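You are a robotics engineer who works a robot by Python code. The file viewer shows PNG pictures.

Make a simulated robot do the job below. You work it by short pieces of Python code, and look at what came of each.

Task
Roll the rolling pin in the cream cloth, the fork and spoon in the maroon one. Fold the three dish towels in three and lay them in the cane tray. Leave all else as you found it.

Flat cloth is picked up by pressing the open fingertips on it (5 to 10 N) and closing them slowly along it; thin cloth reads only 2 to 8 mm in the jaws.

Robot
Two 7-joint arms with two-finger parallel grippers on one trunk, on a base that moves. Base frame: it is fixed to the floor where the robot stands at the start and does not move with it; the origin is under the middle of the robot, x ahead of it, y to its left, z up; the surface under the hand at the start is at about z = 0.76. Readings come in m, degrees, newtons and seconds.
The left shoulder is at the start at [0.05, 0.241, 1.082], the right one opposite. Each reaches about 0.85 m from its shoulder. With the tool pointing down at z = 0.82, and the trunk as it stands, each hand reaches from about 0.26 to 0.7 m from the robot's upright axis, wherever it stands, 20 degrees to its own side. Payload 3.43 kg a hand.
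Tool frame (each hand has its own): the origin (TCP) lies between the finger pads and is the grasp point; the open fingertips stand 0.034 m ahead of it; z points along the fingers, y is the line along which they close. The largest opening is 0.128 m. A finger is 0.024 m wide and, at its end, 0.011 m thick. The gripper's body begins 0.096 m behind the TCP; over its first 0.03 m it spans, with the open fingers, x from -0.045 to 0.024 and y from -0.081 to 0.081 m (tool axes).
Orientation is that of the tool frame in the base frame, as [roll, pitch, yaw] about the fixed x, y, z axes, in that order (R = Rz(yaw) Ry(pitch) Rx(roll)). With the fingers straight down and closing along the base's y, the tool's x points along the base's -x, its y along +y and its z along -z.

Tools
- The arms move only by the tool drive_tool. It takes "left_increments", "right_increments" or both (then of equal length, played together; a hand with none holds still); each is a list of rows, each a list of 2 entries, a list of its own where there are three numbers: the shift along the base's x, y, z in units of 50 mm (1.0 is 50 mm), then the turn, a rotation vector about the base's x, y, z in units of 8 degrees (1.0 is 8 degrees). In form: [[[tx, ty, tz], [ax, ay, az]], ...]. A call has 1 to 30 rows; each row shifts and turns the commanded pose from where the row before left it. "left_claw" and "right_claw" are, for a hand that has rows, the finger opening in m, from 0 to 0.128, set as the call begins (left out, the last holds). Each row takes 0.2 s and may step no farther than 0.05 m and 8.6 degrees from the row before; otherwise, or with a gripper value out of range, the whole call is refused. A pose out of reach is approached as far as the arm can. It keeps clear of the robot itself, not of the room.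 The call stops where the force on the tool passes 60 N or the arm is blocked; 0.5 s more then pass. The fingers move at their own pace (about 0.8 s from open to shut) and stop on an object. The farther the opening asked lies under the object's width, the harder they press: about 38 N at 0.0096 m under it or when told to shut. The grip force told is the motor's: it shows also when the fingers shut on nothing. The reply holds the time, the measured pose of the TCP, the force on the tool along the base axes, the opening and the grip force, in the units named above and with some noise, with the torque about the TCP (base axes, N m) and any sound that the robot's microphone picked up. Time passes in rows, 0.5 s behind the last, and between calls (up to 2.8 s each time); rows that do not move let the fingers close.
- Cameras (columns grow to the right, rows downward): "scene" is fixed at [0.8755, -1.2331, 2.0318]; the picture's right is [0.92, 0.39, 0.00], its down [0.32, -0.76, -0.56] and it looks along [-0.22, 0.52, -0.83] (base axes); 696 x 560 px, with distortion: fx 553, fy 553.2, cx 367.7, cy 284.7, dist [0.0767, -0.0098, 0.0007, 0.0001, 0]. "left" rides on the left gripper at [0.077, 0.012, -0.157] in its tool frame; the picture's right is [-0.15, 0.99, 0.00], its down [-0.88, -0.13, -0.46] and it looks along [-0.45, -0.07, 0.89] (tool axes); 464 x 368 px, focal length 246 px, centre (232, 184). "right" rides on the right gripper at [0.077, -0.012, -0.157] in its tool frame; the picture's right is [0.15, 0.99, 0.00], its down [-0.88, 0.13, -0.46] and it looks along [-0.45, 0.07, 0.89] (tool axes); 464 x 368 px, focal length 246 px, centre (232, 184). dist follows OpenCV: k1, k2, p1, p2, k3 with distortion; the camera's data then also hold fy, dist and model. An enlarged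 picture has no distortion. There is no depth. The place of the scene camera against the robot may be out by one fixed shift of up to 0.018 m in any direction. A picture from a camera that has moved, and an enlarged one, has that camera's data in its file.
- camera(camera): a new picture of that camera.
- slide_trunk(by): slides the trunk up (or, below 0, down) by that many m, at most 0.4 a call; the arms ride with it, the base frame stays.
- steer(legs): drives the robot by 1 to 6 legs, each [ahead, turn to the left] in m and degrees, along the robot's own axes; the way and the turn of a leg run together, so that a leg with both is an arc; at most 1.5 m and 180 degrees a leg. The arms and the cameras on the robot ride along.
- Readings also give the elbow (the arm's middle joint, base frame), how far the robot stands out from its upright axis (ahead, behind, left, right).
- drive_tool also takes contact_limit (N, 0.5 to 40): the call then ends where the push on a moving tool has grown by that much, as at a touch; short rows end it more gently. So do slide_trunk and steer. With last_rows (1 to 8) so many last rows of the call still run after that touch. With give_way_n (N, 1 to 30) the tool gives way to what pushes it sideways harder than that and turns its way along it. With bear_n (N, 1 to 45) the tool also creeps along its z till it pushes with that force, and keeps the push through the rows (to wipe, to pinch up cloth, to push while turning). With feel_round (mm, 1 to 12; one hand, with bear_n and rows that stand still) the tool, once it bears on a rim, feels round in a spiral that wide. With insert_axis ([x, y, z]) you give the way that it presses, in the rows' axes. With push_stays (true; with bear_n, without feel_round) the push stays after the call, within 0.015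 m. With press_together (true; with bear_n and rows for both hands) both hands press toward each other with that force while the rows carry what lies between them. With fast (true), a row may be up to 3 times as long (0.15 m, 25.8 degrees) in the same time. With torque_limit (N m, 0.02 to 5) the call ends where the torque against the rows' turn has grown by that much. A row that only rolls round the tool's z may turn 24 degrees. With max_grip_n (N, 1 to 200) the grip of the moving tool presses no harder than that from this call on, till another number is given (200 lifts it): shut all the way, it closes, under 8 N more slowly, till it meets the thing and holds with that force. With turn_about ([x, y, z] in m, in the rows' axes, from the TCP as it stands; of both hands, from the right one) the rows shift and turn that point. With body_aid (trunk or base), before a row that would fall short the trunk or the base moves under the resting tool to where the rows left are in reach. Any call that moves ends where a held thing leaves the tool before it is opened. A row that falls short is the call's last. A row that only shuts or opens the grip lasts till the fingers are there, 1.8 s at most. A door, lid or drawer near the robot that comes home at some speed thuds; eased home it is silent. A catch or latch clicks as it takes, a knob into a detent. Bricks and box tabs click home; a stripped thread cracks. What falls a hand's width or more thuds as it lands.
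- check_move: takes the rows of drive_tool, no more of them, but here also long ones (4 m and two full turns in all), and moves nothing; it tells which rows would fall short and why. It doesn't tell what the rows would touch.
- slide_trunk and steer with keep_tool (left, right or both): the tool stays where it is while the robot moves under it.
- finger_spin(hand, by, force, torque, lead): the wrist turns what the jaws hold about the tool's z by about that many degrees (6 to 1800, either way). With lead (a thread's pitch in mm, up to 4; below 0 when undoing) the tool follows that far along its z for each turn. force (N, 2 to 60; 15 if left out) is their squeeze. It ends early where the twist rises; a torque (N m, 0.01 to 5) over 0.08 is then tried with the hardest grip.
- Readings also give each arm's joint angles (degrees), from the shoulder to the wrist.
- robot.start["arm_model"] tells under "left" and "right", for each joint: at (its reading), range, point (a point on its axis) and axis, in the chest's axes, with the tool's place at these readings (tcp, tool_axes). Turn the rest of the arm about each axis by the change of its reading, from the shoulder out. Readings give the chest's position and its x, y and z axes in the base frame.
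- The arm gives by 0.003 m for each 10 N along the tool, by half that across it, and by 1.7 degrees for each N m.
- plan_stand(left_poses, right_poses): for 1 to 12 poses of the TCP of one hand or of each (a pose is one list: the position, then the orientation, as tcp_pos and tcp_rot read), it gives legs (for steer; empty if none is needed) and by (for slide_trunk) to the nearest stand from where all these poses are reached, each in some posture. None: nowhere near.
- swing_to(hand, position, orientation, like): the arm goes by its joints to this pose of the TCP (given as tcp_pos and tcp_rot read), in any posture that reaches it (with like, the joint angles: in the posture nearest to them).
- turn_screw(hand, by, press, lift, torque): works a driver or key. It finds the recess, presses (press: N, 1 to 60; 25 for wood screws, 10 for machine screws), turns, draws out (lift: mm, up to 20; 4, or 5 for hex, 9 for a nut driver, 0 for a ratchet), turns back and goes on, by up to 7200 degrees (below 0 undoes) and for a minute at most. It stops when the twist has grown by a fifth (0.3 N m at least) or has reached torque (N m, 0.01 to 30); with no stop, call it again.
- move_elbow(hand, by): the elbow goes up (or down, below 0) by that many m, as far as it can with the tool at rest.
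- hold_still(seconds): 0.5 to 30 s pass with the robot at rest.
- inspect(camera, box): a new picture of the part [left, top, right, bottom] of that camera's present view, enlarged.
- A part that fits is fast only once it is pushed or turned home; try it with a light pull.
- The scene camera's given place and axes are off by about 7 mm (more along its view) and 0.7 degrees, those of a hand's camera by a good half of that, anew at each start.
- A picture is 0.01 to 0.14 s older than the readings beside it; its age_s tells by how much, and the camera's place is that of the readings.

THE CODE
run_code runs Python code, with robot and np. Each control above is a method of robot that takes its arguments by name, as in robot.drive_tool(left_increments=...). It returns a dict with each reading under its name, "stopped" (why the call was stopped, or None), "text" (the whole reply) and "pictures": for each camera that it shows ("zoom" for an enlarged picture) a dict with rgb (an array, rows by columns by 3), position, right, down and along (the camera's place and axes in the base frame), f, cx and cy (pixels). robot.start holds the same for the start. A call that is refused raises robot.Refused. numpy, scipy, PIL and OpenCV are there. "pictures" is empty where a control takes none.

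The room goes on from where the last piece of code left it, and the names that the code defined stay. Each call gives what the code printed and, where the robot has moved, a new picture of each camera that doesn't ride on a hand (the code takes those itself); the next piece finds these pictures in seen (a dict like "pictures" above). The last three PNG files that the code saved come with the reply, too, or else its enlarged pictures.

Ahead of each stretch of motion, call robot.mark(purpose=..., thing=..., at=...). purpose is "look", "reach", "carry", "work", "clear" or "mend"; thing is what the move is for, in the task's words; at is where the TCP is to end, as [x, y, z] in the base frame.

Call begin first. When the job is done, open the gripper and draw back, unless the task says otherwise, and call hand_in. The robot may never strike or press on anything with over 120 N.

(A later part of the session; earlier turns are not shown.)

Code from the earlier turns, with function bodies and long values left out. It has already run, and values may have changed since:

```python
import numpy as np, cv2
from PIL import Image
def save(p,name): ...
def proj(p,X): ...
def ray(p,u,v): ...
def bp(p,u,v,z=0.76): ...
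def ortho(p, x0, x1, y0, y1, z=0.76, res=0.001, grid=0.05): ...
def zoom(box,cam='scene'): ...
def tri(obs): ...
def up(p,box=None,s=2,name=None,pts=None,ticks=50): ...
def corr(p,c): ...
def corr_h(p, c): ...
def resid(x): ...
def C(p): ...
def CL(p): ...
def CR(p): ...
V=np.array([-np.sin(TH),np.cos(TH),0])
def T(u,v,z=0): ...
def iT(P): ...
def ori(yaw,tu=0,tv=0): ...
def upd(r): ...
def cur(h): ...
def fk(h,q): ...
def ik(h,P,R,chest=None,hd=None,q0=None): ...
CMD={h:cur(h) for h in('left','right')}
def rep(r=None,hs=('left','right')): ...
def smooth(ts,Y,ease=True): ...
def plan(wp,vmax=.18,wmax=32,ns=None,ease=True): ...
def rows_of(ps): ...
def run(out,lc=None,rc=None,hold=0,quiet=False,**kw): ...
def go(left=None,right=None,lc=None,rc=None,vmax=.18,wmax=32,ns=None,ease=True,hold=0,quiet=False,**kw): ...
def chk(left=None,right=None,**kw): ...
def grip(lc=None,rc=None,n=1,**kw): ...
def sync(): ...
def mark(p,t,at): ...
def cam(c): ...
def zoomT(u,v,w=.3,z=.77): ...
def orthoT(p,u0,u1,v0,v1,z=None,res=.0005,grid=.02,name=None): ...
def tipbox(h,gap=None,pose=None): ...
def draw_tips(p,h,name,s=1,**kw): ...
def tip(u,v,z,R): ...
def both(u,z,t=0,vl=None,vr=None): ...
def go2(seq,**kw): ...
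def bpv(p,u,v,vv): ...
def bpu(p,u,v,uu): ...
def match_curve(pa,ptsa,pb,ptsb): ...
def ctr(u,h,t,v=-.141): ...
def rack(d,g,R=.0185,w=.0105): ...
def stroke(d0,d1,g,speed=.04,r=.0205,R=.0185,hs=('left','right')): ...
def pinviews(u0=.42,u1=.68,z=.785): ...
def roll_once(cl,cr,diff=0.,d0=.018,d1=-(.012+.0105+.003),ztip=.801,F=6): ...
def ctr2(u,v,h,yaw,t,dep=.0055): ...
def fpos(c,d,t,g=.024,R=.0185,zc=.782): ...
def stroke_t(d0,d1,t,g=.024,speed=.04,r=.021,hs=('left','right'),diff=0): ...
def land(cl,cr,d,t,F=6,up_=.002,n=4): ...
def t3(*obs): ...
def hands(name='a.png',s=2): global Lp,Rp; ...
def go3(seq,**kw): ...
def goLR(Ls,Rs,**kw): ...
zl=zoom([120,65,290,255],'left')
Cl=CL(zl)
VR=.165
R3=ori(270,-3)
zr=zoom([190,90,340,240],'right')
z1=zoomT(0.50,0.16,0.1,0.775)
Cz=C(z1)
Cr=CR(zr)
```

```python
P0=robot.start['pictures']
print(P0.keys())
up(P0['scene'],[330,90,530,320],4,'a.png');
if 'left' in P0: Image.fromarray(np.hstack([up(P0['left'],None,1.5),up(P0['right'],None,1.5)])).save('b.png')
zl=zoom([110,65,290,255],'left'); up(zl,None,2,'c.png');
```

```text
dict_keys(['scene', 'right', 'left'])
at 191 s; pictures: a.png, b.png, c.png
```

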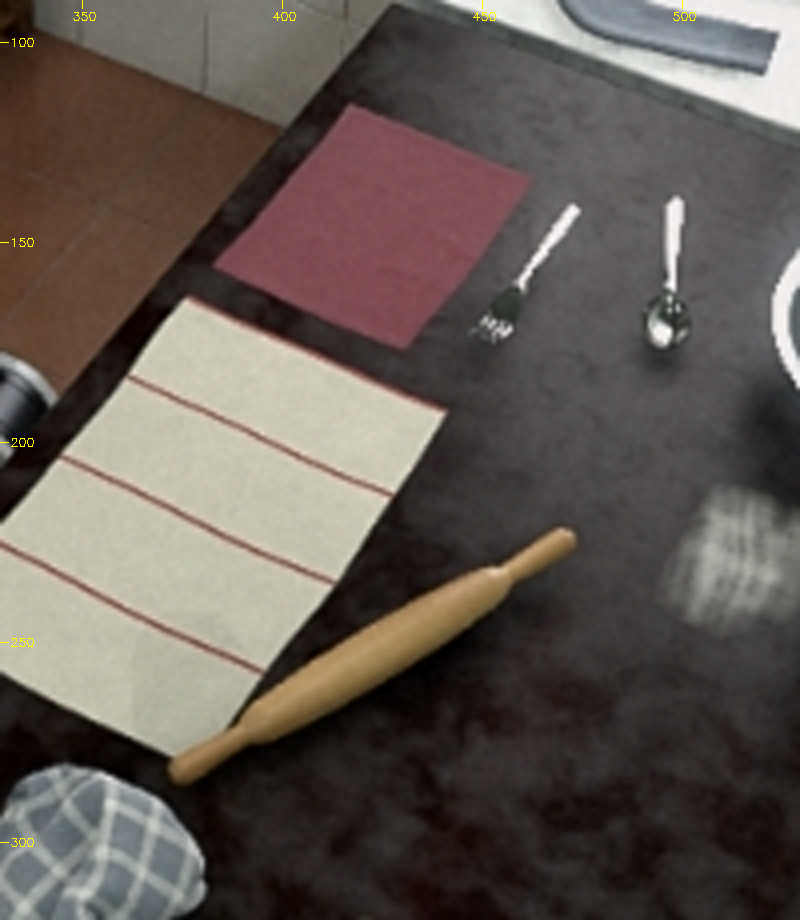

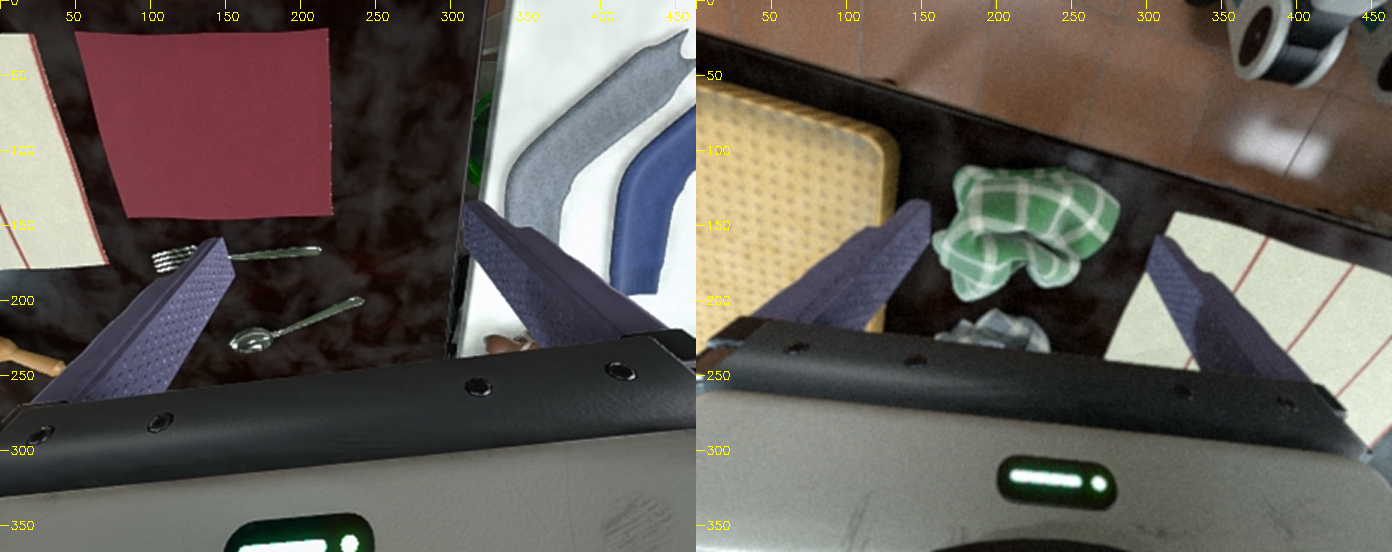

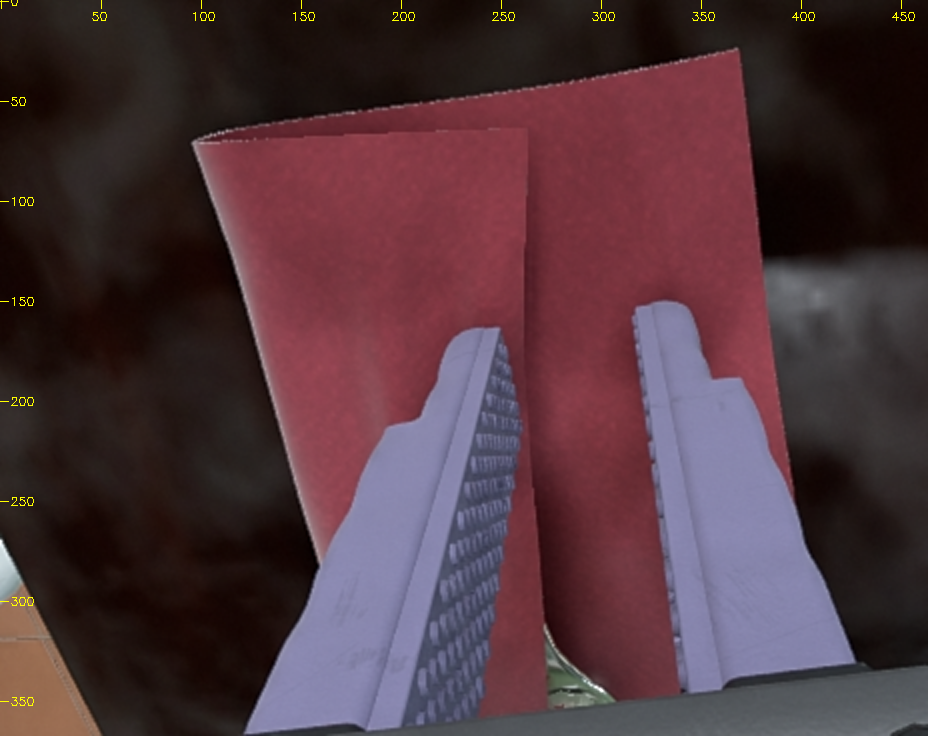

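```python
mark('mend','fork and spoon',tip(.543,VR,.7615,ori(270,-3)))
goLR([(.523,.768,-5),(.5245,.7645,-3)],[(.544,.772,-3),(.5435,.764,-3)],ns=[1.5,2],quiet=True)
grip(lc=.026,rc=.016,n=3,bear_n=5,quiet=True)
grip(lc=.052,rc=.048,n=4,bear_n=5)
hands()
z1=zoomT(0.50,0.16,0.1,0.775)
up(z1,[150,60,620,440],2.3,'z1.png');
```

```text
left uvz [0.526  0.2971 0.7967] x [-0.  1.  0.] z [-0.04  0.   -1.  ] F [-1.2  2.   5. ] gap 0.0518 gf 0.0 q [92.1, 18.3, -102.1, 72.5, 96.5, -81.9, -58.6]
right uvz [0.5446 0.166  0.7962] x [ 0. -1.  0.] z [-0.05 -0.   -1.  ] F [-0.1  1.3  4.7] gap 0.0475 gf 0.1 q [89.7, 12.2, -98.1, 74.9, 94.5, -82.6, -5.8]
t 195.0 ["left joints allow a turn about the tool's z of: [110.0, -230.0]", "right joints allow a turn about the tool's z of: [180.0, -160.0]"]
at 195 s; pictures: scene, a.png, z1.png
```

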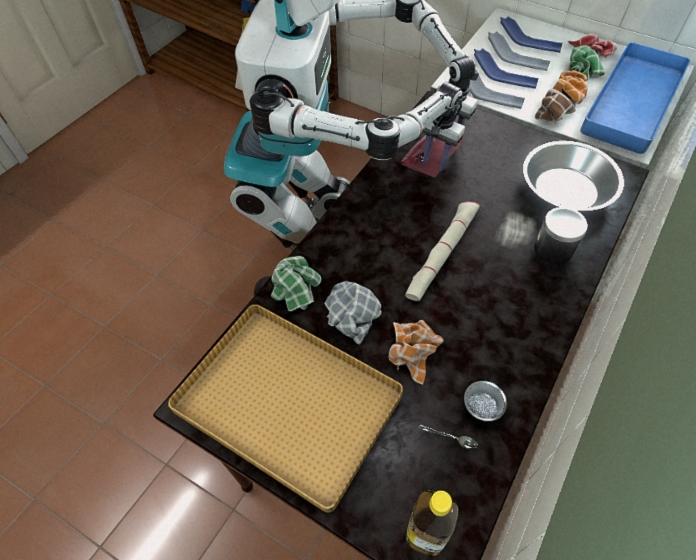

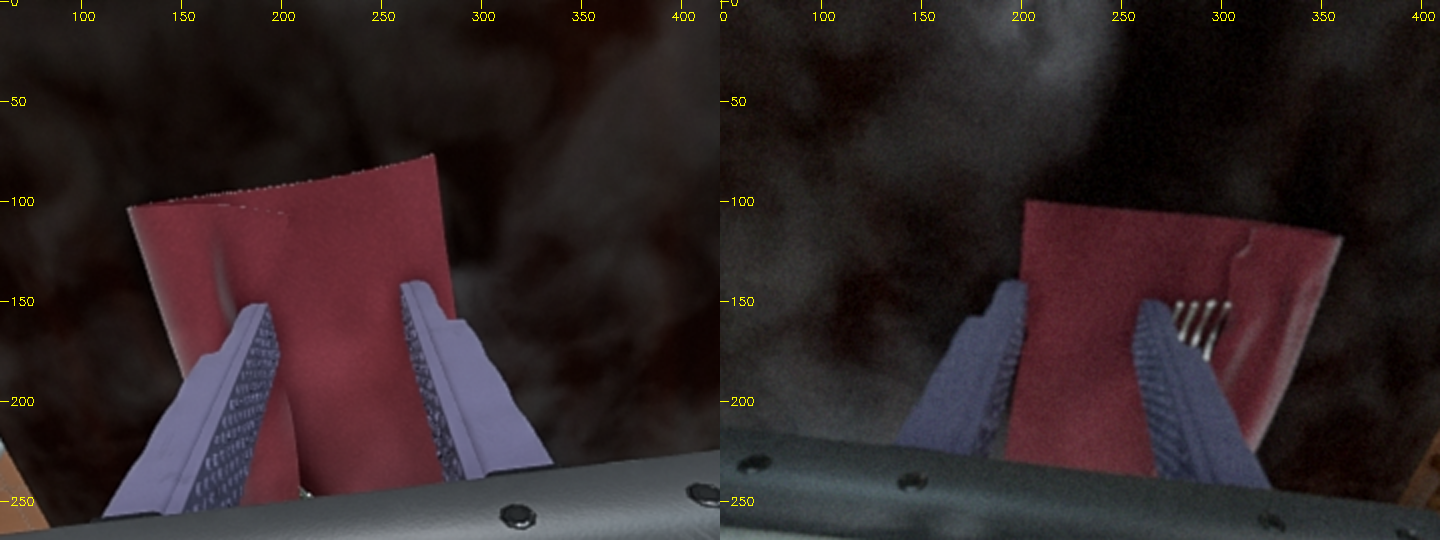

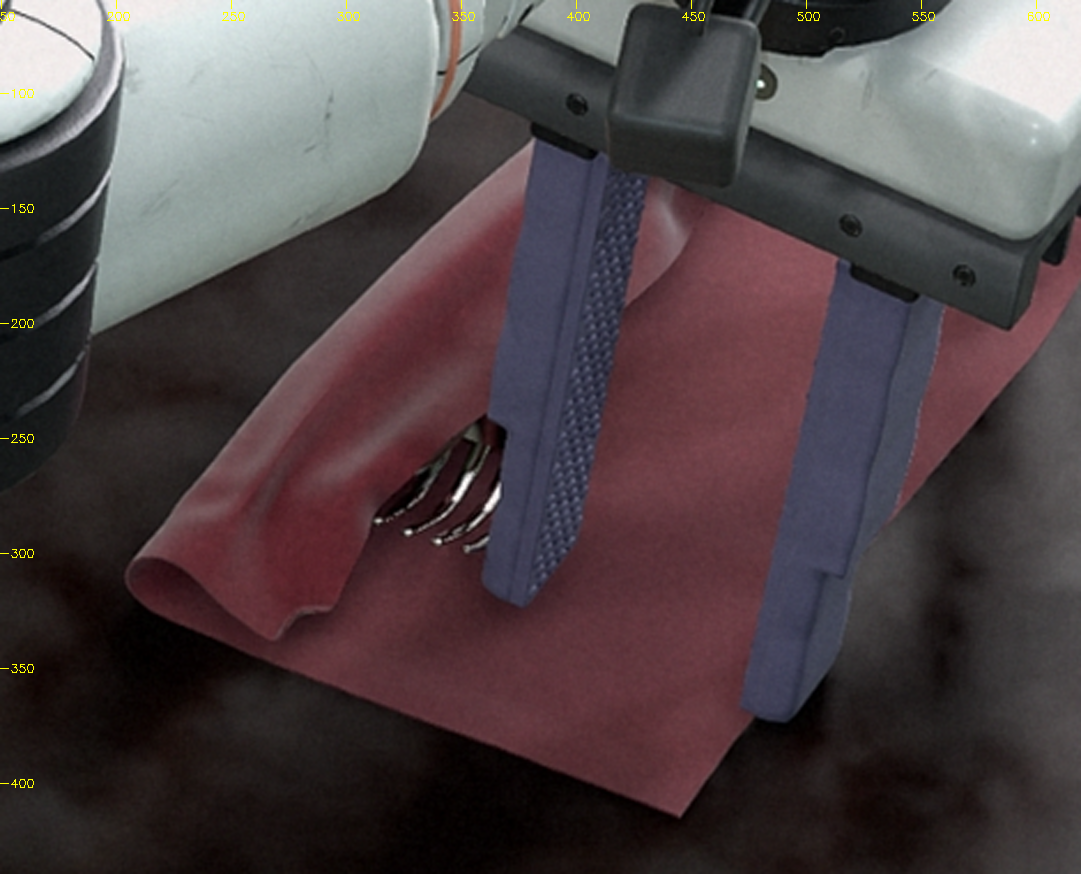

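```python
zr=zoom([185,85,375,240],'right')
zl=zoom([110,65,300,255],'left')
z1=zoomT(0.50,0.16,0.1,0.775)
up(z1,[150,60,620,440],2.3,'z1.png');up(zr,None,2,'z2.png');up(zl,None,2,'z3.png');
```

```text
at 195 s; pictures: z1.png, z2.png, z3.png
```

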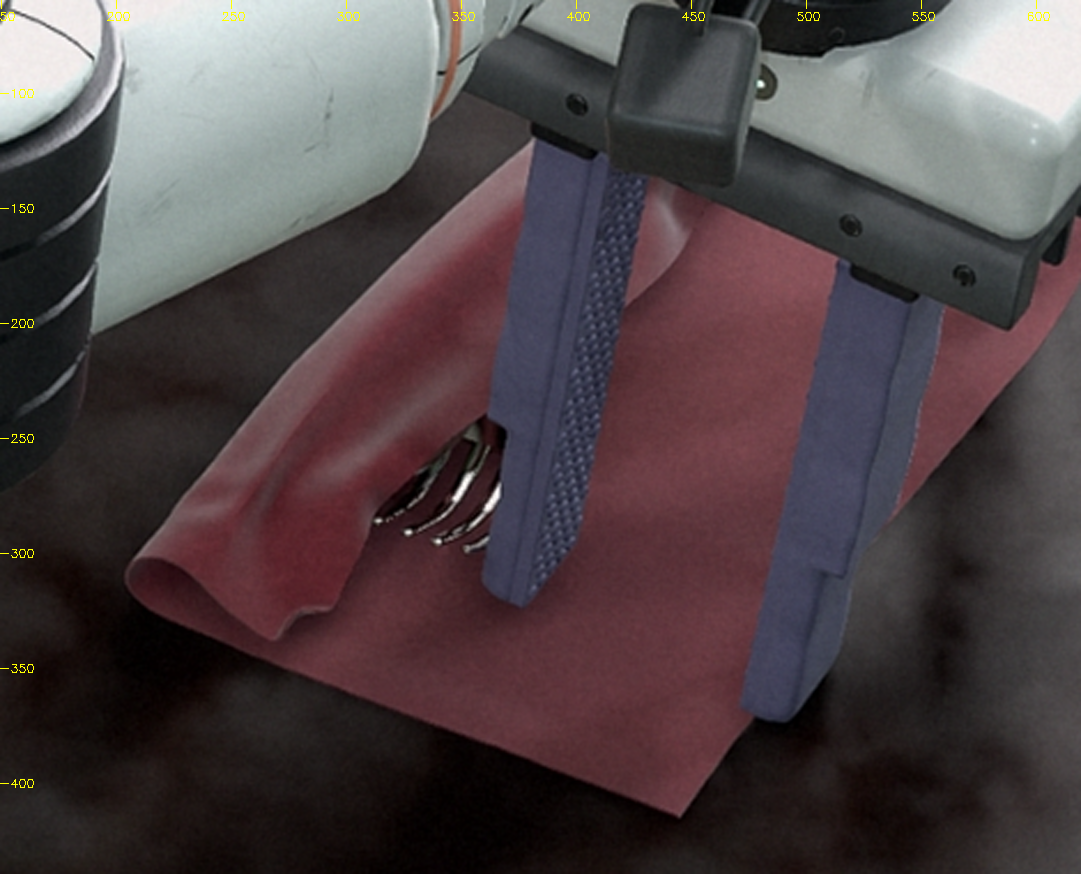

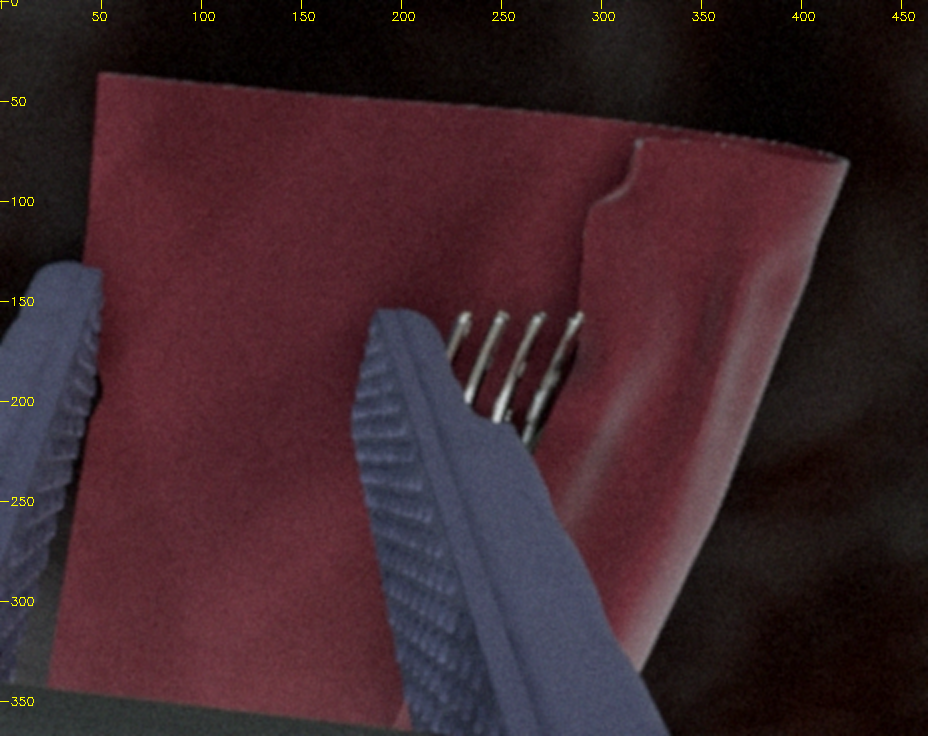

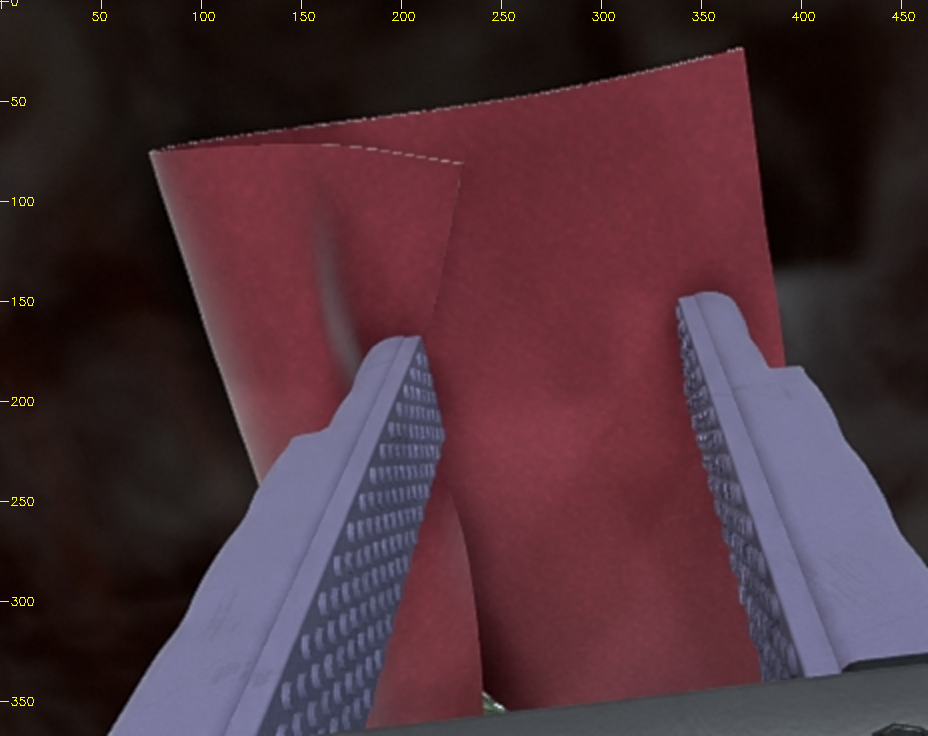

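```python
Cz=C(z1); Cr=CR(zr); Cl=CL(zl)
print('tine far',t3((Cz,352,298),(Cr,232,157)))
print('tine near',t3((Cz,313,286),(Cr,287,158)))
print('hem',t3((Cz,293,324),(Cr,295,103)))
print('fold',t3((Cz,205,309),(Cr,423,81)))
print('far corner R',iT(bp(Cz,445,414,.761)),iT(bp(Cr,50,36,.761)),iT(bp(Cr,45,225,.761)),iT(bp(Cr,25,340,.761)))
for q in [(404,133),(385,188),(357,260),(319,335)]: print('R sil',[iT(bp(Cr,*q,zz)).round(3) for zz in (.768,.778)])
for q in [(228,277),(272,224),(320,175),(380,120)]: print('S sil',[iT(bp(Cz,*q,zz)).round(3) for zz in (.772,.782)])
for q in [(371,24),(392,182),(75,76),(130,240),(231,81),(218,155),(228,252),(240,345)]: print('L',q,iT(bp(Cl,*q,.763)).round(3))
```

```text
tine far (array([0.506 , 0.1484, 0.7787]), np.float64(0.0008))
tine near (array([0.4868, 0.147 , 0.7771]), np.float64(0.0014))
hem (array([0.4852, 0.1315, 0.7653]), np.float64(0.001))
fold (array([0.4448, 0.1188, 0.7649]), np.float64(0.0007))
far corner R [0.5701 0.1208 0.761 ] [0.5686 0.1224 0.761 ] [0.5641 0.189  0.761 ] [0.5673 0.2422 0.761 ]
R sil [array([0.447, 0.136, 0.768]), array([0.453, 0.133, 0.778])]
R sil [array([0.446, 0.156, 0.768]), array([0.453, 0.153, 0.778])]
R sil [array([0.446, 0.186, 0.768]), array([0.453, 0.181, 0.778])]
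R sil [array([0.45 , 0.221, 0.768]), array([0.456, 0.214, 0.778])]
S sil [array([0.446, 0.137, 0.772]), array([0.451, 0.127, 0.782])]
S sil [array([0.446, 0.18 , 0.772]), array([0.451, 0.169, 0.782])]
S sil [array([0.449, 0.222, 0.772]), array([0.454, 0.211, 0.782])]
S sil [array([0.456, 0.272, 0.772]), array([0.46 , 0.261, 0.782])]
L (371, 24) [0.566 0.355 0.763]
L (392, 182) [0.571 0.293 0.763]
L (75, 76) [0.451 0.353 0.763]
L (130, 240) [0.451 0.28  0.763]
L (231, 81) [0.511 0.343 0.763]
L (218, 155) [0.5   0.314 0.763]
L (228, 252) [0.495 0.268 0.763]
L (240, 345) [0.49  0.213 0.763]
at 195 s; pictures: none, as the robot has not moved
```

```python
for yaw in (0,180):
    for h,v in (('left',.322),('right',.154)):
        q0=None
        for (u,z,t) in [(.565,.762,-20),(.565,.762,0),(.52,.82,30),(.45,.785,55),(.45,.785,65),(.45,.785,75)]:
            R=ori(yaw,t); r=ik(h,tip(u,v,z,R),R,q0=q0); q0=r[0]
            print(yaw,h,t,r)
for yl,yr in ((0,360),(180,180)):
  for sep in (.165,.175):
    oL_,oR_=ori(yl,0),ori(yr,0)
    chk(left=[(tip(.54,.335,.79,ori((90+yl)/2)),ori((90+yl)/2)),(tip(.565,.335,.77,oL_),oL_),(tip(.565,.238+sep/2,.77,oL_),oL_)],right=[(tip(.55,.14,.79,ori((270+yr)/2)),ori((270+yr)/2)),(tip(.565,.14,.77,oR_),oR_),(tip(.565,.238-sep/2,.77,oR_),oR_)])
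```

```text
0 left -20 (array([  85.,   -1.,  -91.,   30.,   90., -101., -169.]), np.float64(26.4), np.float64(4.2))
0 left 0 (array([  84.,   15.,  -88.,   60.,   85.,  -88., -157.]), np.float64(0.0), np.float64(0.0))
0 left 30 (array([  79.,   45.,  -81.,  113.,   61.,  -73., -132.]), np.float64(0.0), np.float64(0.0))
0 left 55 (array([  53.,   65.,  -84.,  138.,    7.,  -55., -108.]), np.float64(0.0), np.float64(0.0))
0 left 65 (array([ 42.,  66., -84., 136., -18., -50., -96.]), np.float64(0.0), np.float64(0.0))
0 left 75 (array([ 34.,  65., -84., 132., -43., -48., -81.]), np.float64(0.0), np.float64(0.0))
0 right -20 (array([  83.,    7.,  -89.,   46.,  102.,  -95., -118.]), np.float64(0.0), np.float64(0.0))
0 right 0 (array([ 86.,  15., -92.,  76.,  87., -86., -97.]), np.float64(0.0), np.float64(0.0))
0 right 30 (array([ 93.,  11., -97., 106.,  65., -97., -62.]), np.float64(0.0), np.float64(0.0))
0 right 55 (array([  91.,  -14., -117.,  111.,   53., -112.,  -31.]), np.float64(0.0), np.float64(0.0))
0 right 65 (array([  94.,  -20., -125.,  109.,   54., -112.,  -24.]), np.float64(10.2), np.float64(2.1))
0 right 75 (array([  93.,  -20., -131.,  108.,   49., -112.,  -23.]), np.float64(35.0), np.float64(7.2))
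180 left -20 (array([  86.,  -12., -107.,    8.,  104., -101.,   -3.]), np.float64(18.3), np.float64(2.7))
180 left 0 (array([  92.,   15., -103.,   60.,   98.,  -80.,   23.]), np.float64(0.0), np.float64(0.0))
180 left 30 (array([ 92.,  45., -97., 113.,  66., -65.,  53.]), np.float64(0.0), np.float64(0.0))
180 left 55 (array([ 66.,  65., -99., 138.,   4., -54.,  80.]), np.float64(0.0), np.float64(0.0))
180 left 65 (array([ 56.,  66., -99., 136., -20., -52.,  91.]), np.float64(0.0), np.float64(0.0))
180 left 75 (array([  48.,   65., -100.,  132.,  -44.,  -53.,  105.]), np.float64(0.0), np.float64(0.0))
180 right -20 (array([ 87.,   7., -97.,  46., 110., -92.,  61.]), np.float64(0.0), np.float64(0.0))
180 right 0 (array([  92.,   14., -101.,   76.,   94.,  -80.,   83.]), np.float64(0.0), np.float64(0.0))
180 right 30 (array([ 101.,    9., -105.,  106.,   71.,  -89.,  121.]), np.float64(0.0), np.float64(0.0))
180 right 55 (array([  94.,  -15., -119.,  111.,   56., -109.,  151.]), np.float64(0.0), np.float64(0.0))
180 right 65 (array([  94.,  -20., -125.,  109.,   54., -112.,  156.]), np.float64(10.3), np.float64(2.1))
180 right 75 (array([  93.,  -20., -131.,  108.,   49., -112.,  157.]), np.float64(35.1), np.float64(7.2))
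15 rows: every row is in reach
15 rows: every row is in reach
15 rows: every row is in reach
15 rows: every row is in reach
at 195 s; pictures: scene
```

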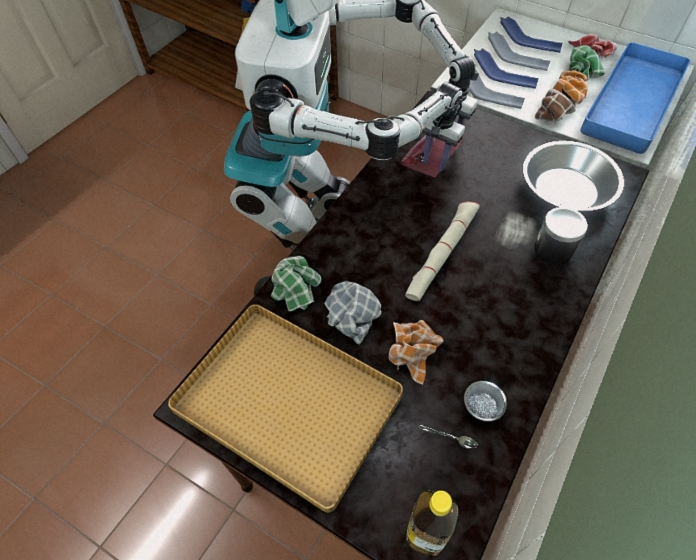

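```python
def goT(L=None,Rr=None,**kw):
    """lists of (u,v,ztip,yaw,tu[,tv])"""
    f=lambda s:[(tip(a[0],a[1],a[2],ori(*a[3:])),ori(*a[3:])) for a in s] if s else None
    return go(left=f(L),right=f(Rr),**kw)
def chkT(L=None,Rr=None,**kw):
    f=lambda s:[(tip(a[0],a[1],a[2],ori(*a[3:])),ori(*a[3:])) for a in s] if s else None
    return chk(left=f(L),right=f(Rr),**kw)
def mk(p,t,a): mark(p,t,tip(a[0],a[1],a[2],ori(*a[3:])))
sync()
mk('reach','maroon cloth',(.568,.1425,.768,360,0))
goT([(.528,.299,.782,88,-3)],[(.547,.165,.786,272,-3)],ns=[2],quiet=True,ease=False)
goT([(.553,.328,.790,45,-1),(.569,.3345,.769,0,0)],[(.563,.145,.790,315,-1),(.568,.1425,.769,360,0)],lc=.028,rc=.028,wmax=40)
zr=zoom([130,90,340,260],'right')
zl=zoom([130,90,340,260],'left')
z1=zoomT(0.51,0.2,0.1,0.775)
up(z1,None,1.3,'z1.png');up(zr,None,2,'z2.png');up(zl,None,2,'z3.png');
```

```text
left uvz [0.5687 0.3347 0.7996] x [ 1.    0.   -0.01] z [-0.01  0.01 -1.  ] F [ 0.3  1.5 -2.2] gap 0.0281 gf 0.0 q [89.2, 15.0, -97.8, 58.0, 93.1, -83.3, -159.3]
right uvz [0.5684 0.1419 0.8002] x [1. 0. 0.] z [ 0.   -0.01 -1.  ] F [-2.1  1.   0.6] gap 0.0281 gf 0.1 q [89.1, 16.7, -96.5, 77.8, 90.4, -83.5, -96.7]
t 199.2 ["left joints allow a turn about the tool's z of: [10.0, -330.0]", "right joints allow a turn about the tool's z of: [270.0, -70.0]"]
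at 199 s; pictures: scene, z1.png, z2.png, z3.png
```

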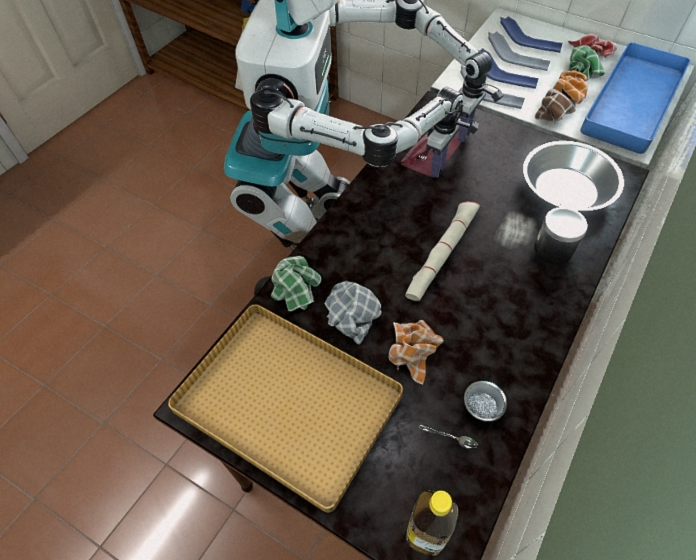

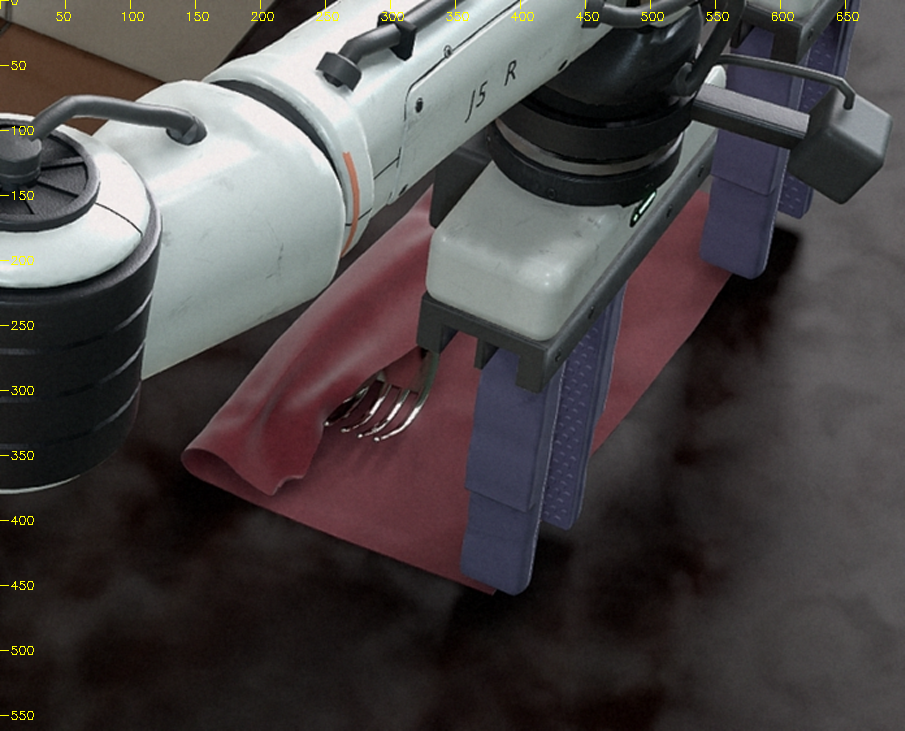

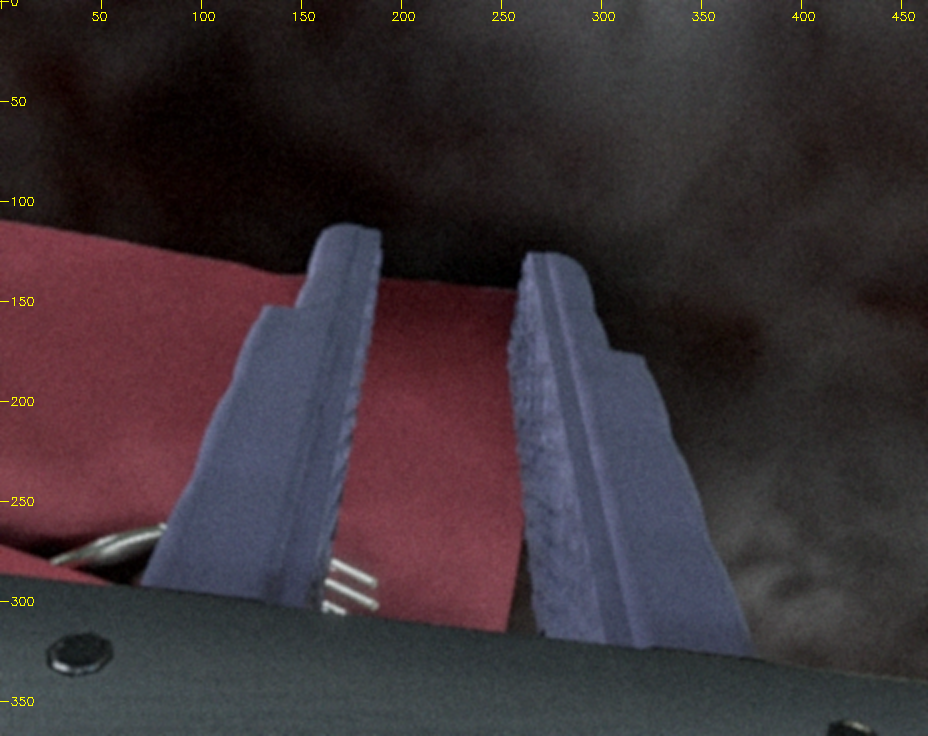

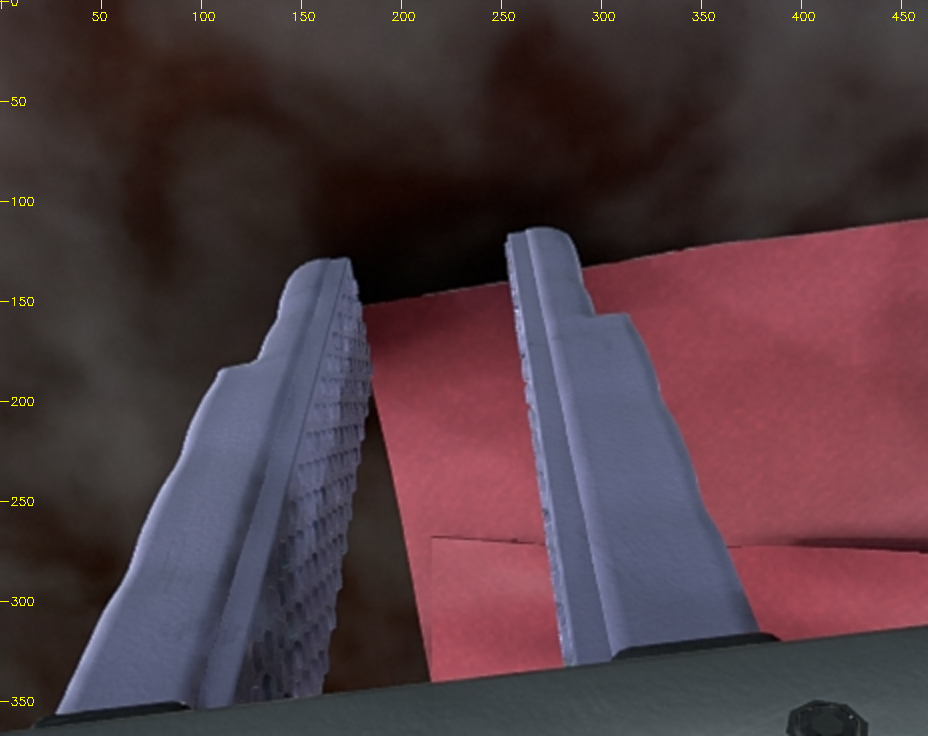

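```python
Cz=C(z1); Cr=CR(zr); Cl=CL(zl)
for q in [(0,109),(135,136),(192,139),(255,144),(261,272),(253,314)]: print('R',q,iT(bp(Cr,*q,.761)).round(4))
for q in [(182,152),(253,140),(292,133),(460,109),(187,190),(215,340),(216,268),(272,272),(365,272),(460,275)]: print('L',q,iT(bp(Cl,*q,.761)).round(4))
print(iT(bp(Cz,379,457,.761)))
```

```text
R (0, 109) [0.5701 0.2263 0.761 ]
R (135, 136) [0.5666 0.1746 0.761 ]
R (192, 139) [0.5686 0.1523 0.761 ]
R (255, 144) [0.5701 0.1274 0.761 ]
R (261, 272) [0.5103 0.1143 0.761 ]
R (253, 314) [0.4864 0.1138 0.761 ]
L (182, 152) [0.57   0.3506 0.761 ]
L (253, 140) [0.5709 0.3226 0.761 ]
L (292, 133) [0.5715 0.3074 0.761 ]
L (460, 109) [0.5718 0.2444 0.761 ]
L (187, 190) [0.5534 0.3517 0.761 ]
L (215, 340) [0.4735 0.3529 0.761 ]
L (216, 268) [0.5141 0.346  0.761 ]
L (272, 272) [0.5085 0.322  0.761 ]
L (365, 272) [0.5026 0.2816 0.761 ]
L (460, 275) [0.495  0.2403 0.761 ]
[0.5691 0.1188 0.761 ]
at 199 s; pictures: none, as the robot has not moved
```

```python
goT([(.5698,.3305,.763,0,0)],[(.568,.140,.763,360,0)],ns=[2],quiet=True)
grip(lc=.028,rc=.028,n=3,bear_n=6,quiet=True)
mk('work','maroon cloth',(.568,.1495,.7612,360,0))
PL,RL=CMD['left']; PR,RR=CMD['right']
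out={'left':[(PL,RL)]+[(PL-V*.0095,RL)]*5,'right':[(PR,RR)]+[(PR+V*.0095,RR)]*5}
run(out,0,0,bear_n=6)
goT([(.562,.323,.785,0,8)],[(.560,.1485,.785,360,8)],ns=[3])
zr=zoom([130,90,340,260],'right')
zl=zoom([130,90,340,260],'left')
z1=zoomT(0.51,0.2,0.1,0.775)
up(z1,None,1.3,'z1.png');Image.fromarray(np.hstack([up(zl,None,1.5),up(zr,None,1.5)])).save('z2.png')
```

```text
left uvz [0.57   0.3198 0.7953] x [ 1.   -0.01  0.  ] z [ 0.    0.01 -1.  ] F [-1.   0.7  5.9] gap 0.0022 gf 6.0 q [88.5, 13.8, -97.5, 58.4, 92.4, -82.7, -158.1]
right uvz [0.5684 0.1488 0.7953] x [ 1.   -0.01 -0.  ] z [-0. -0. -1.] F [-1.6 -2.   5.9] gap 0.0036 gf 32.5 q [88.2, 15.3, -96.2, 75.7, 90.1, -83.2, -97.1]
t 202.2 ["left joints allow a turn about the tool's z of: [10.0, -330.0]", "right joints allow a turn about the tool's z of: [270.0, -70.0]"]
left uvz [0.5561 0.3234 0.8148] x [ 0.99 -0.    0.14] z [ 0.14  0.01 -0.99] F [ 1.3 -1.9 -2.4] gap 0.0022 gf 5.7 q [90.8, 23.6, -96.9, 76.4, 87.6, -77.1, -148.8]
right uvz [0.556  0.1488 0.8161] x [ 0.99 -0.01  0.14] z [ 0.14 -0.   -0.99] F [-0.3  2.  -2.4] gap 0.0018 gf 25.4 q [91.8, 16.4, -97.7, 86.6, 84.0, -83.4, -86.8]
t 203.4 ["left joints allow a turn about the tool's z of: [20.0, -320.0]", "right joints allow a turn about the tool's z of: [260.0, -80.0]"]
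at 203 s; pictures: scene, z1.png, z2.png
```

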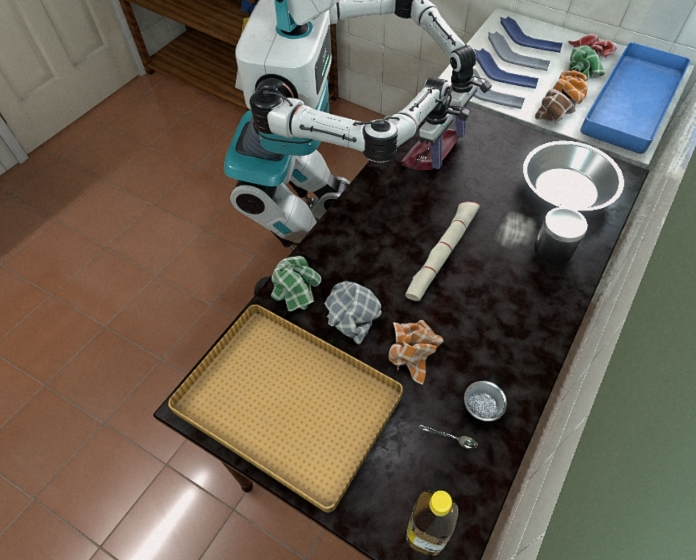

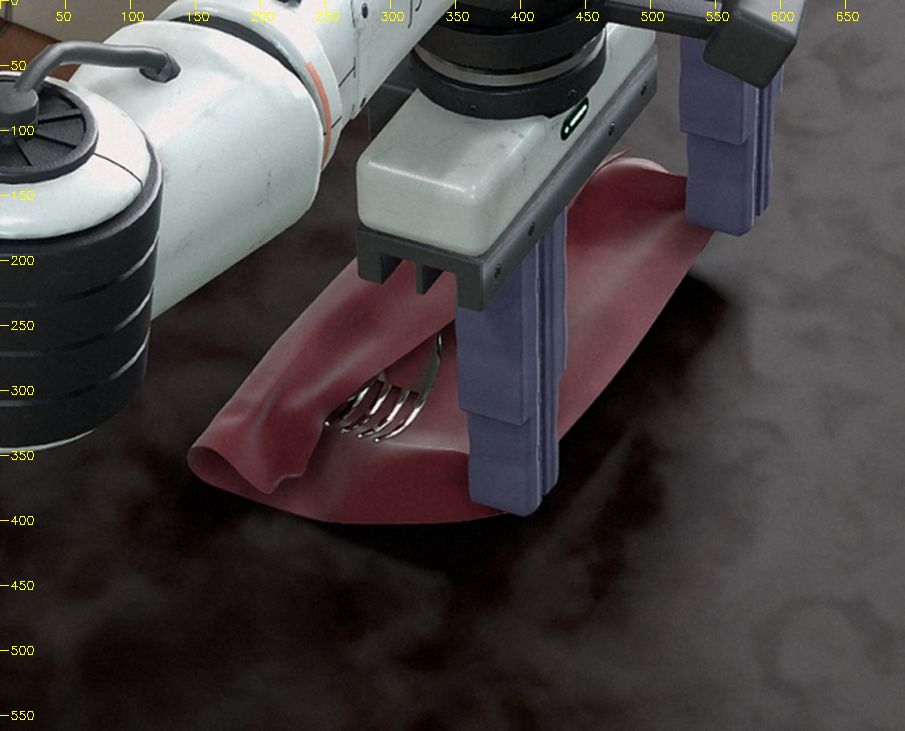

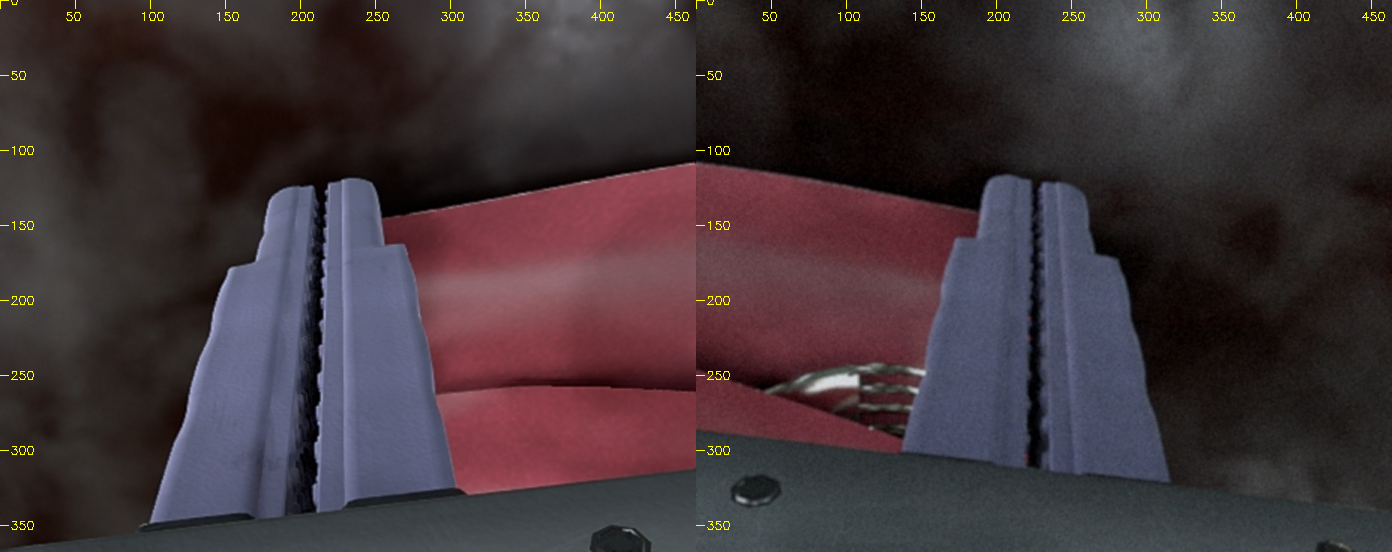

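```python
Ls=[(.540,.3235,.811,0,22),(.508,.3235,.822,0,38),(.478,.3235,.813,0,50),(.456,.3235,.795,0,56)]
Rs=[(.540,.1485,.807,360,22),(.512,.1485,.818,360,38),(.485,.1485,.813,360,50),(.462,.1485,.798,360,56)]
chkT(Ls,Rs)
mk('work','maroon cloth',Rs[-1])
goT(Ls,Rs,lc=0,rc=0,vmax=.08,wmax=25)
S=cam('scene')
z1=zoomT(0.48,0.2,0.1,0.775)
up(z1,None,1.3,'z1.png'); hands()
```

```text
8 rows: every row is in reach
left uvz [0.4264 0.323  0.8098] x [ 0.56 -0.01  0.83] z [ 0.83  0.   -0.56] F [ 0.1 -3.2  1.3] gap 0.0022 gf 5.9 q [70.6, 64.3, -103.6, 137.6, 2.9, -54.4, -98.0]
right uvz [0.4336 0.1486 0.8145] x [ 0.55 -0.01  0.83] z [ 0.83 -0.   -0.55] F [-1.6  2.  -1.8] gap 0.0018 gf 25.7 q [96.7, -14.5, -119.6, 111.9, 57.0, -108.5, -27.7]
t 206.0 ["left joints allow a turn about the tool's z of: [100.0, -360.0]", "right joints allow a turn about the tool's z of: [200.0, -30.0]"]
at 206 s; pictures: scene, z1.png, a.png
```

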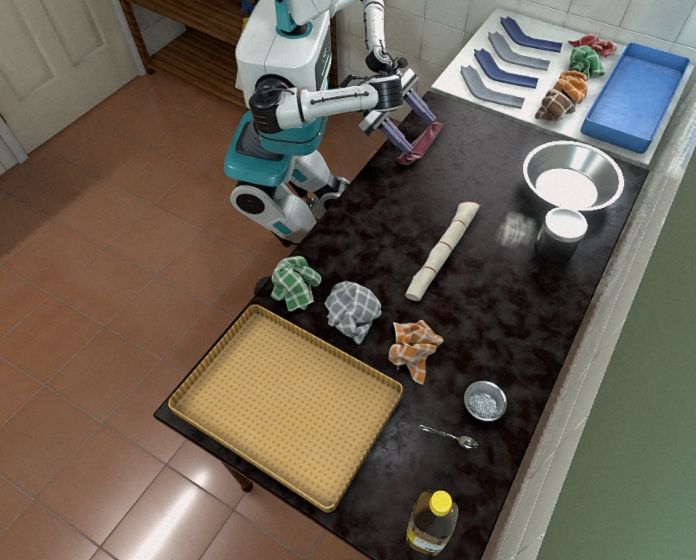

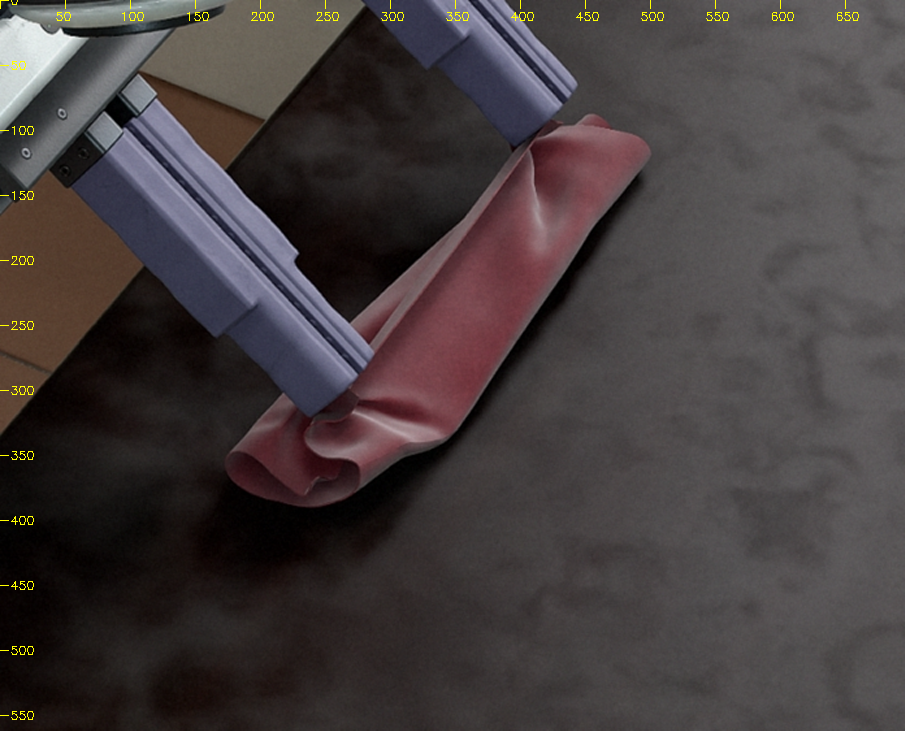

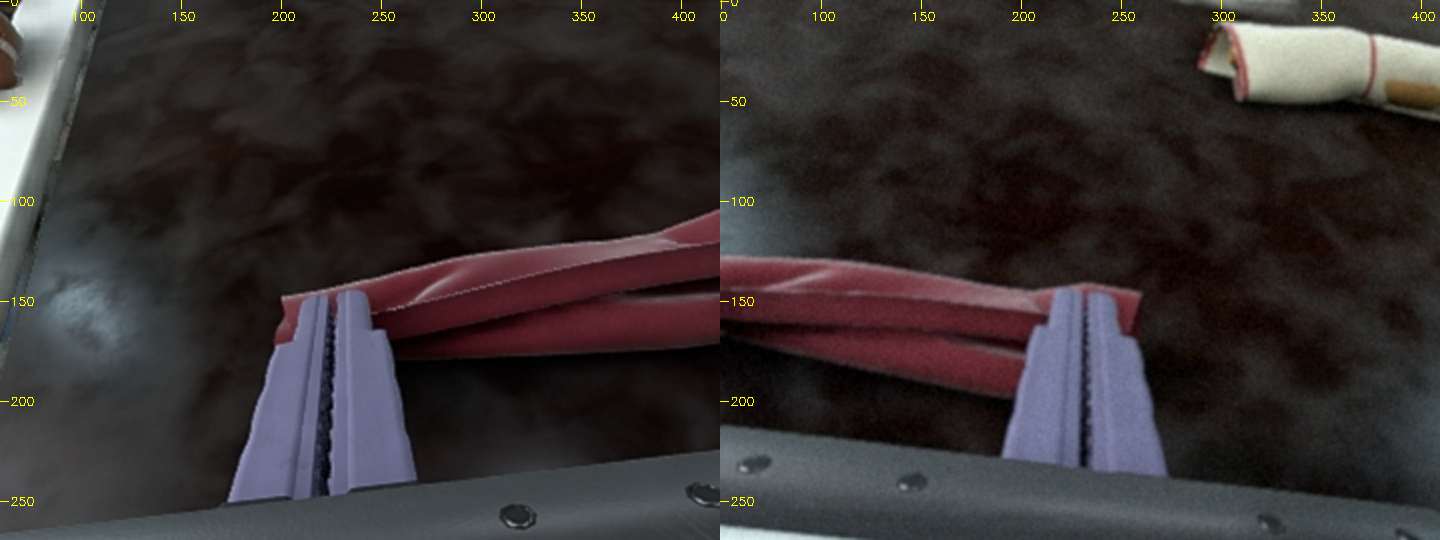

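```python
zr=zoom([130,100,290,220],'right')
zl=zoom([180,100,340,220],'left')
z1=zoomT(0.48,0.2,0.1,0.775)
up(z1,[150,60,560,420],2.6,'z1.png');up(zr,None,2,'z2.png');up(zl,None,2,'z3.png');
Cz=C(z1)
for q in [(175,357),(240,388),(275,365),(340,338),(420,240),(499,115),(290,322),(360,215),(455,88)]: print(q,[iT(bp(Cz,*q,zz)).round(3) for zz in (.762,.770,.778)])
```

```text
(175, 357) [array([0.429, 0.124, 0.762]), array([0.432, 0.117, 0.77 ]), array([0.436, 0.109, 0.778])]
(240, 388) [array([0.465, 0.122, 0.762]), array([0.468, 0.115, 0.77 ]), array([0.472, 0.107, 0.778])]
(275, 365) [array([0.471, 0.145, 0.762]), array([0.475, 0.137, 0.77 ]), array([0.479, 0.129, 0.778])]
(340, 338) [array([0.489, 0.177, 0.762]), array([0.492, 0.169, 0.77 ]), array([0.496, 0.161, 0.778])]
(420, 240) [array([0.49 , 0.258, 0.762]), array([0.493, 0.249, 0.77 ]), array([0.497, 0.24 , 0.778])]
(499, 115) [array([0.481, 0.36 , 0.762]), array([0.485, 0.35 , 0.77 ]), array([0.488, 0.341, 0.778])]
(290, 322) [array([0.463, 0.174, 0.762]), array([0.467, 0.166, 0.77 ]), array([0.471, 0.158, 0.778])]
(360, 215) [array([0.457, 0.258, 0.762]), array([0.46, 0.25, 0.77]), array([0.464, 0.241, 0.778])]
(455, 88) [array([0.453, 0.366, 0.762]), array([0.457, 0.357, 0.77 ]), array([0.461, 0.348, 0.778])]
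at 206 s; pictures: z1.png, z2.png, z3.png
```

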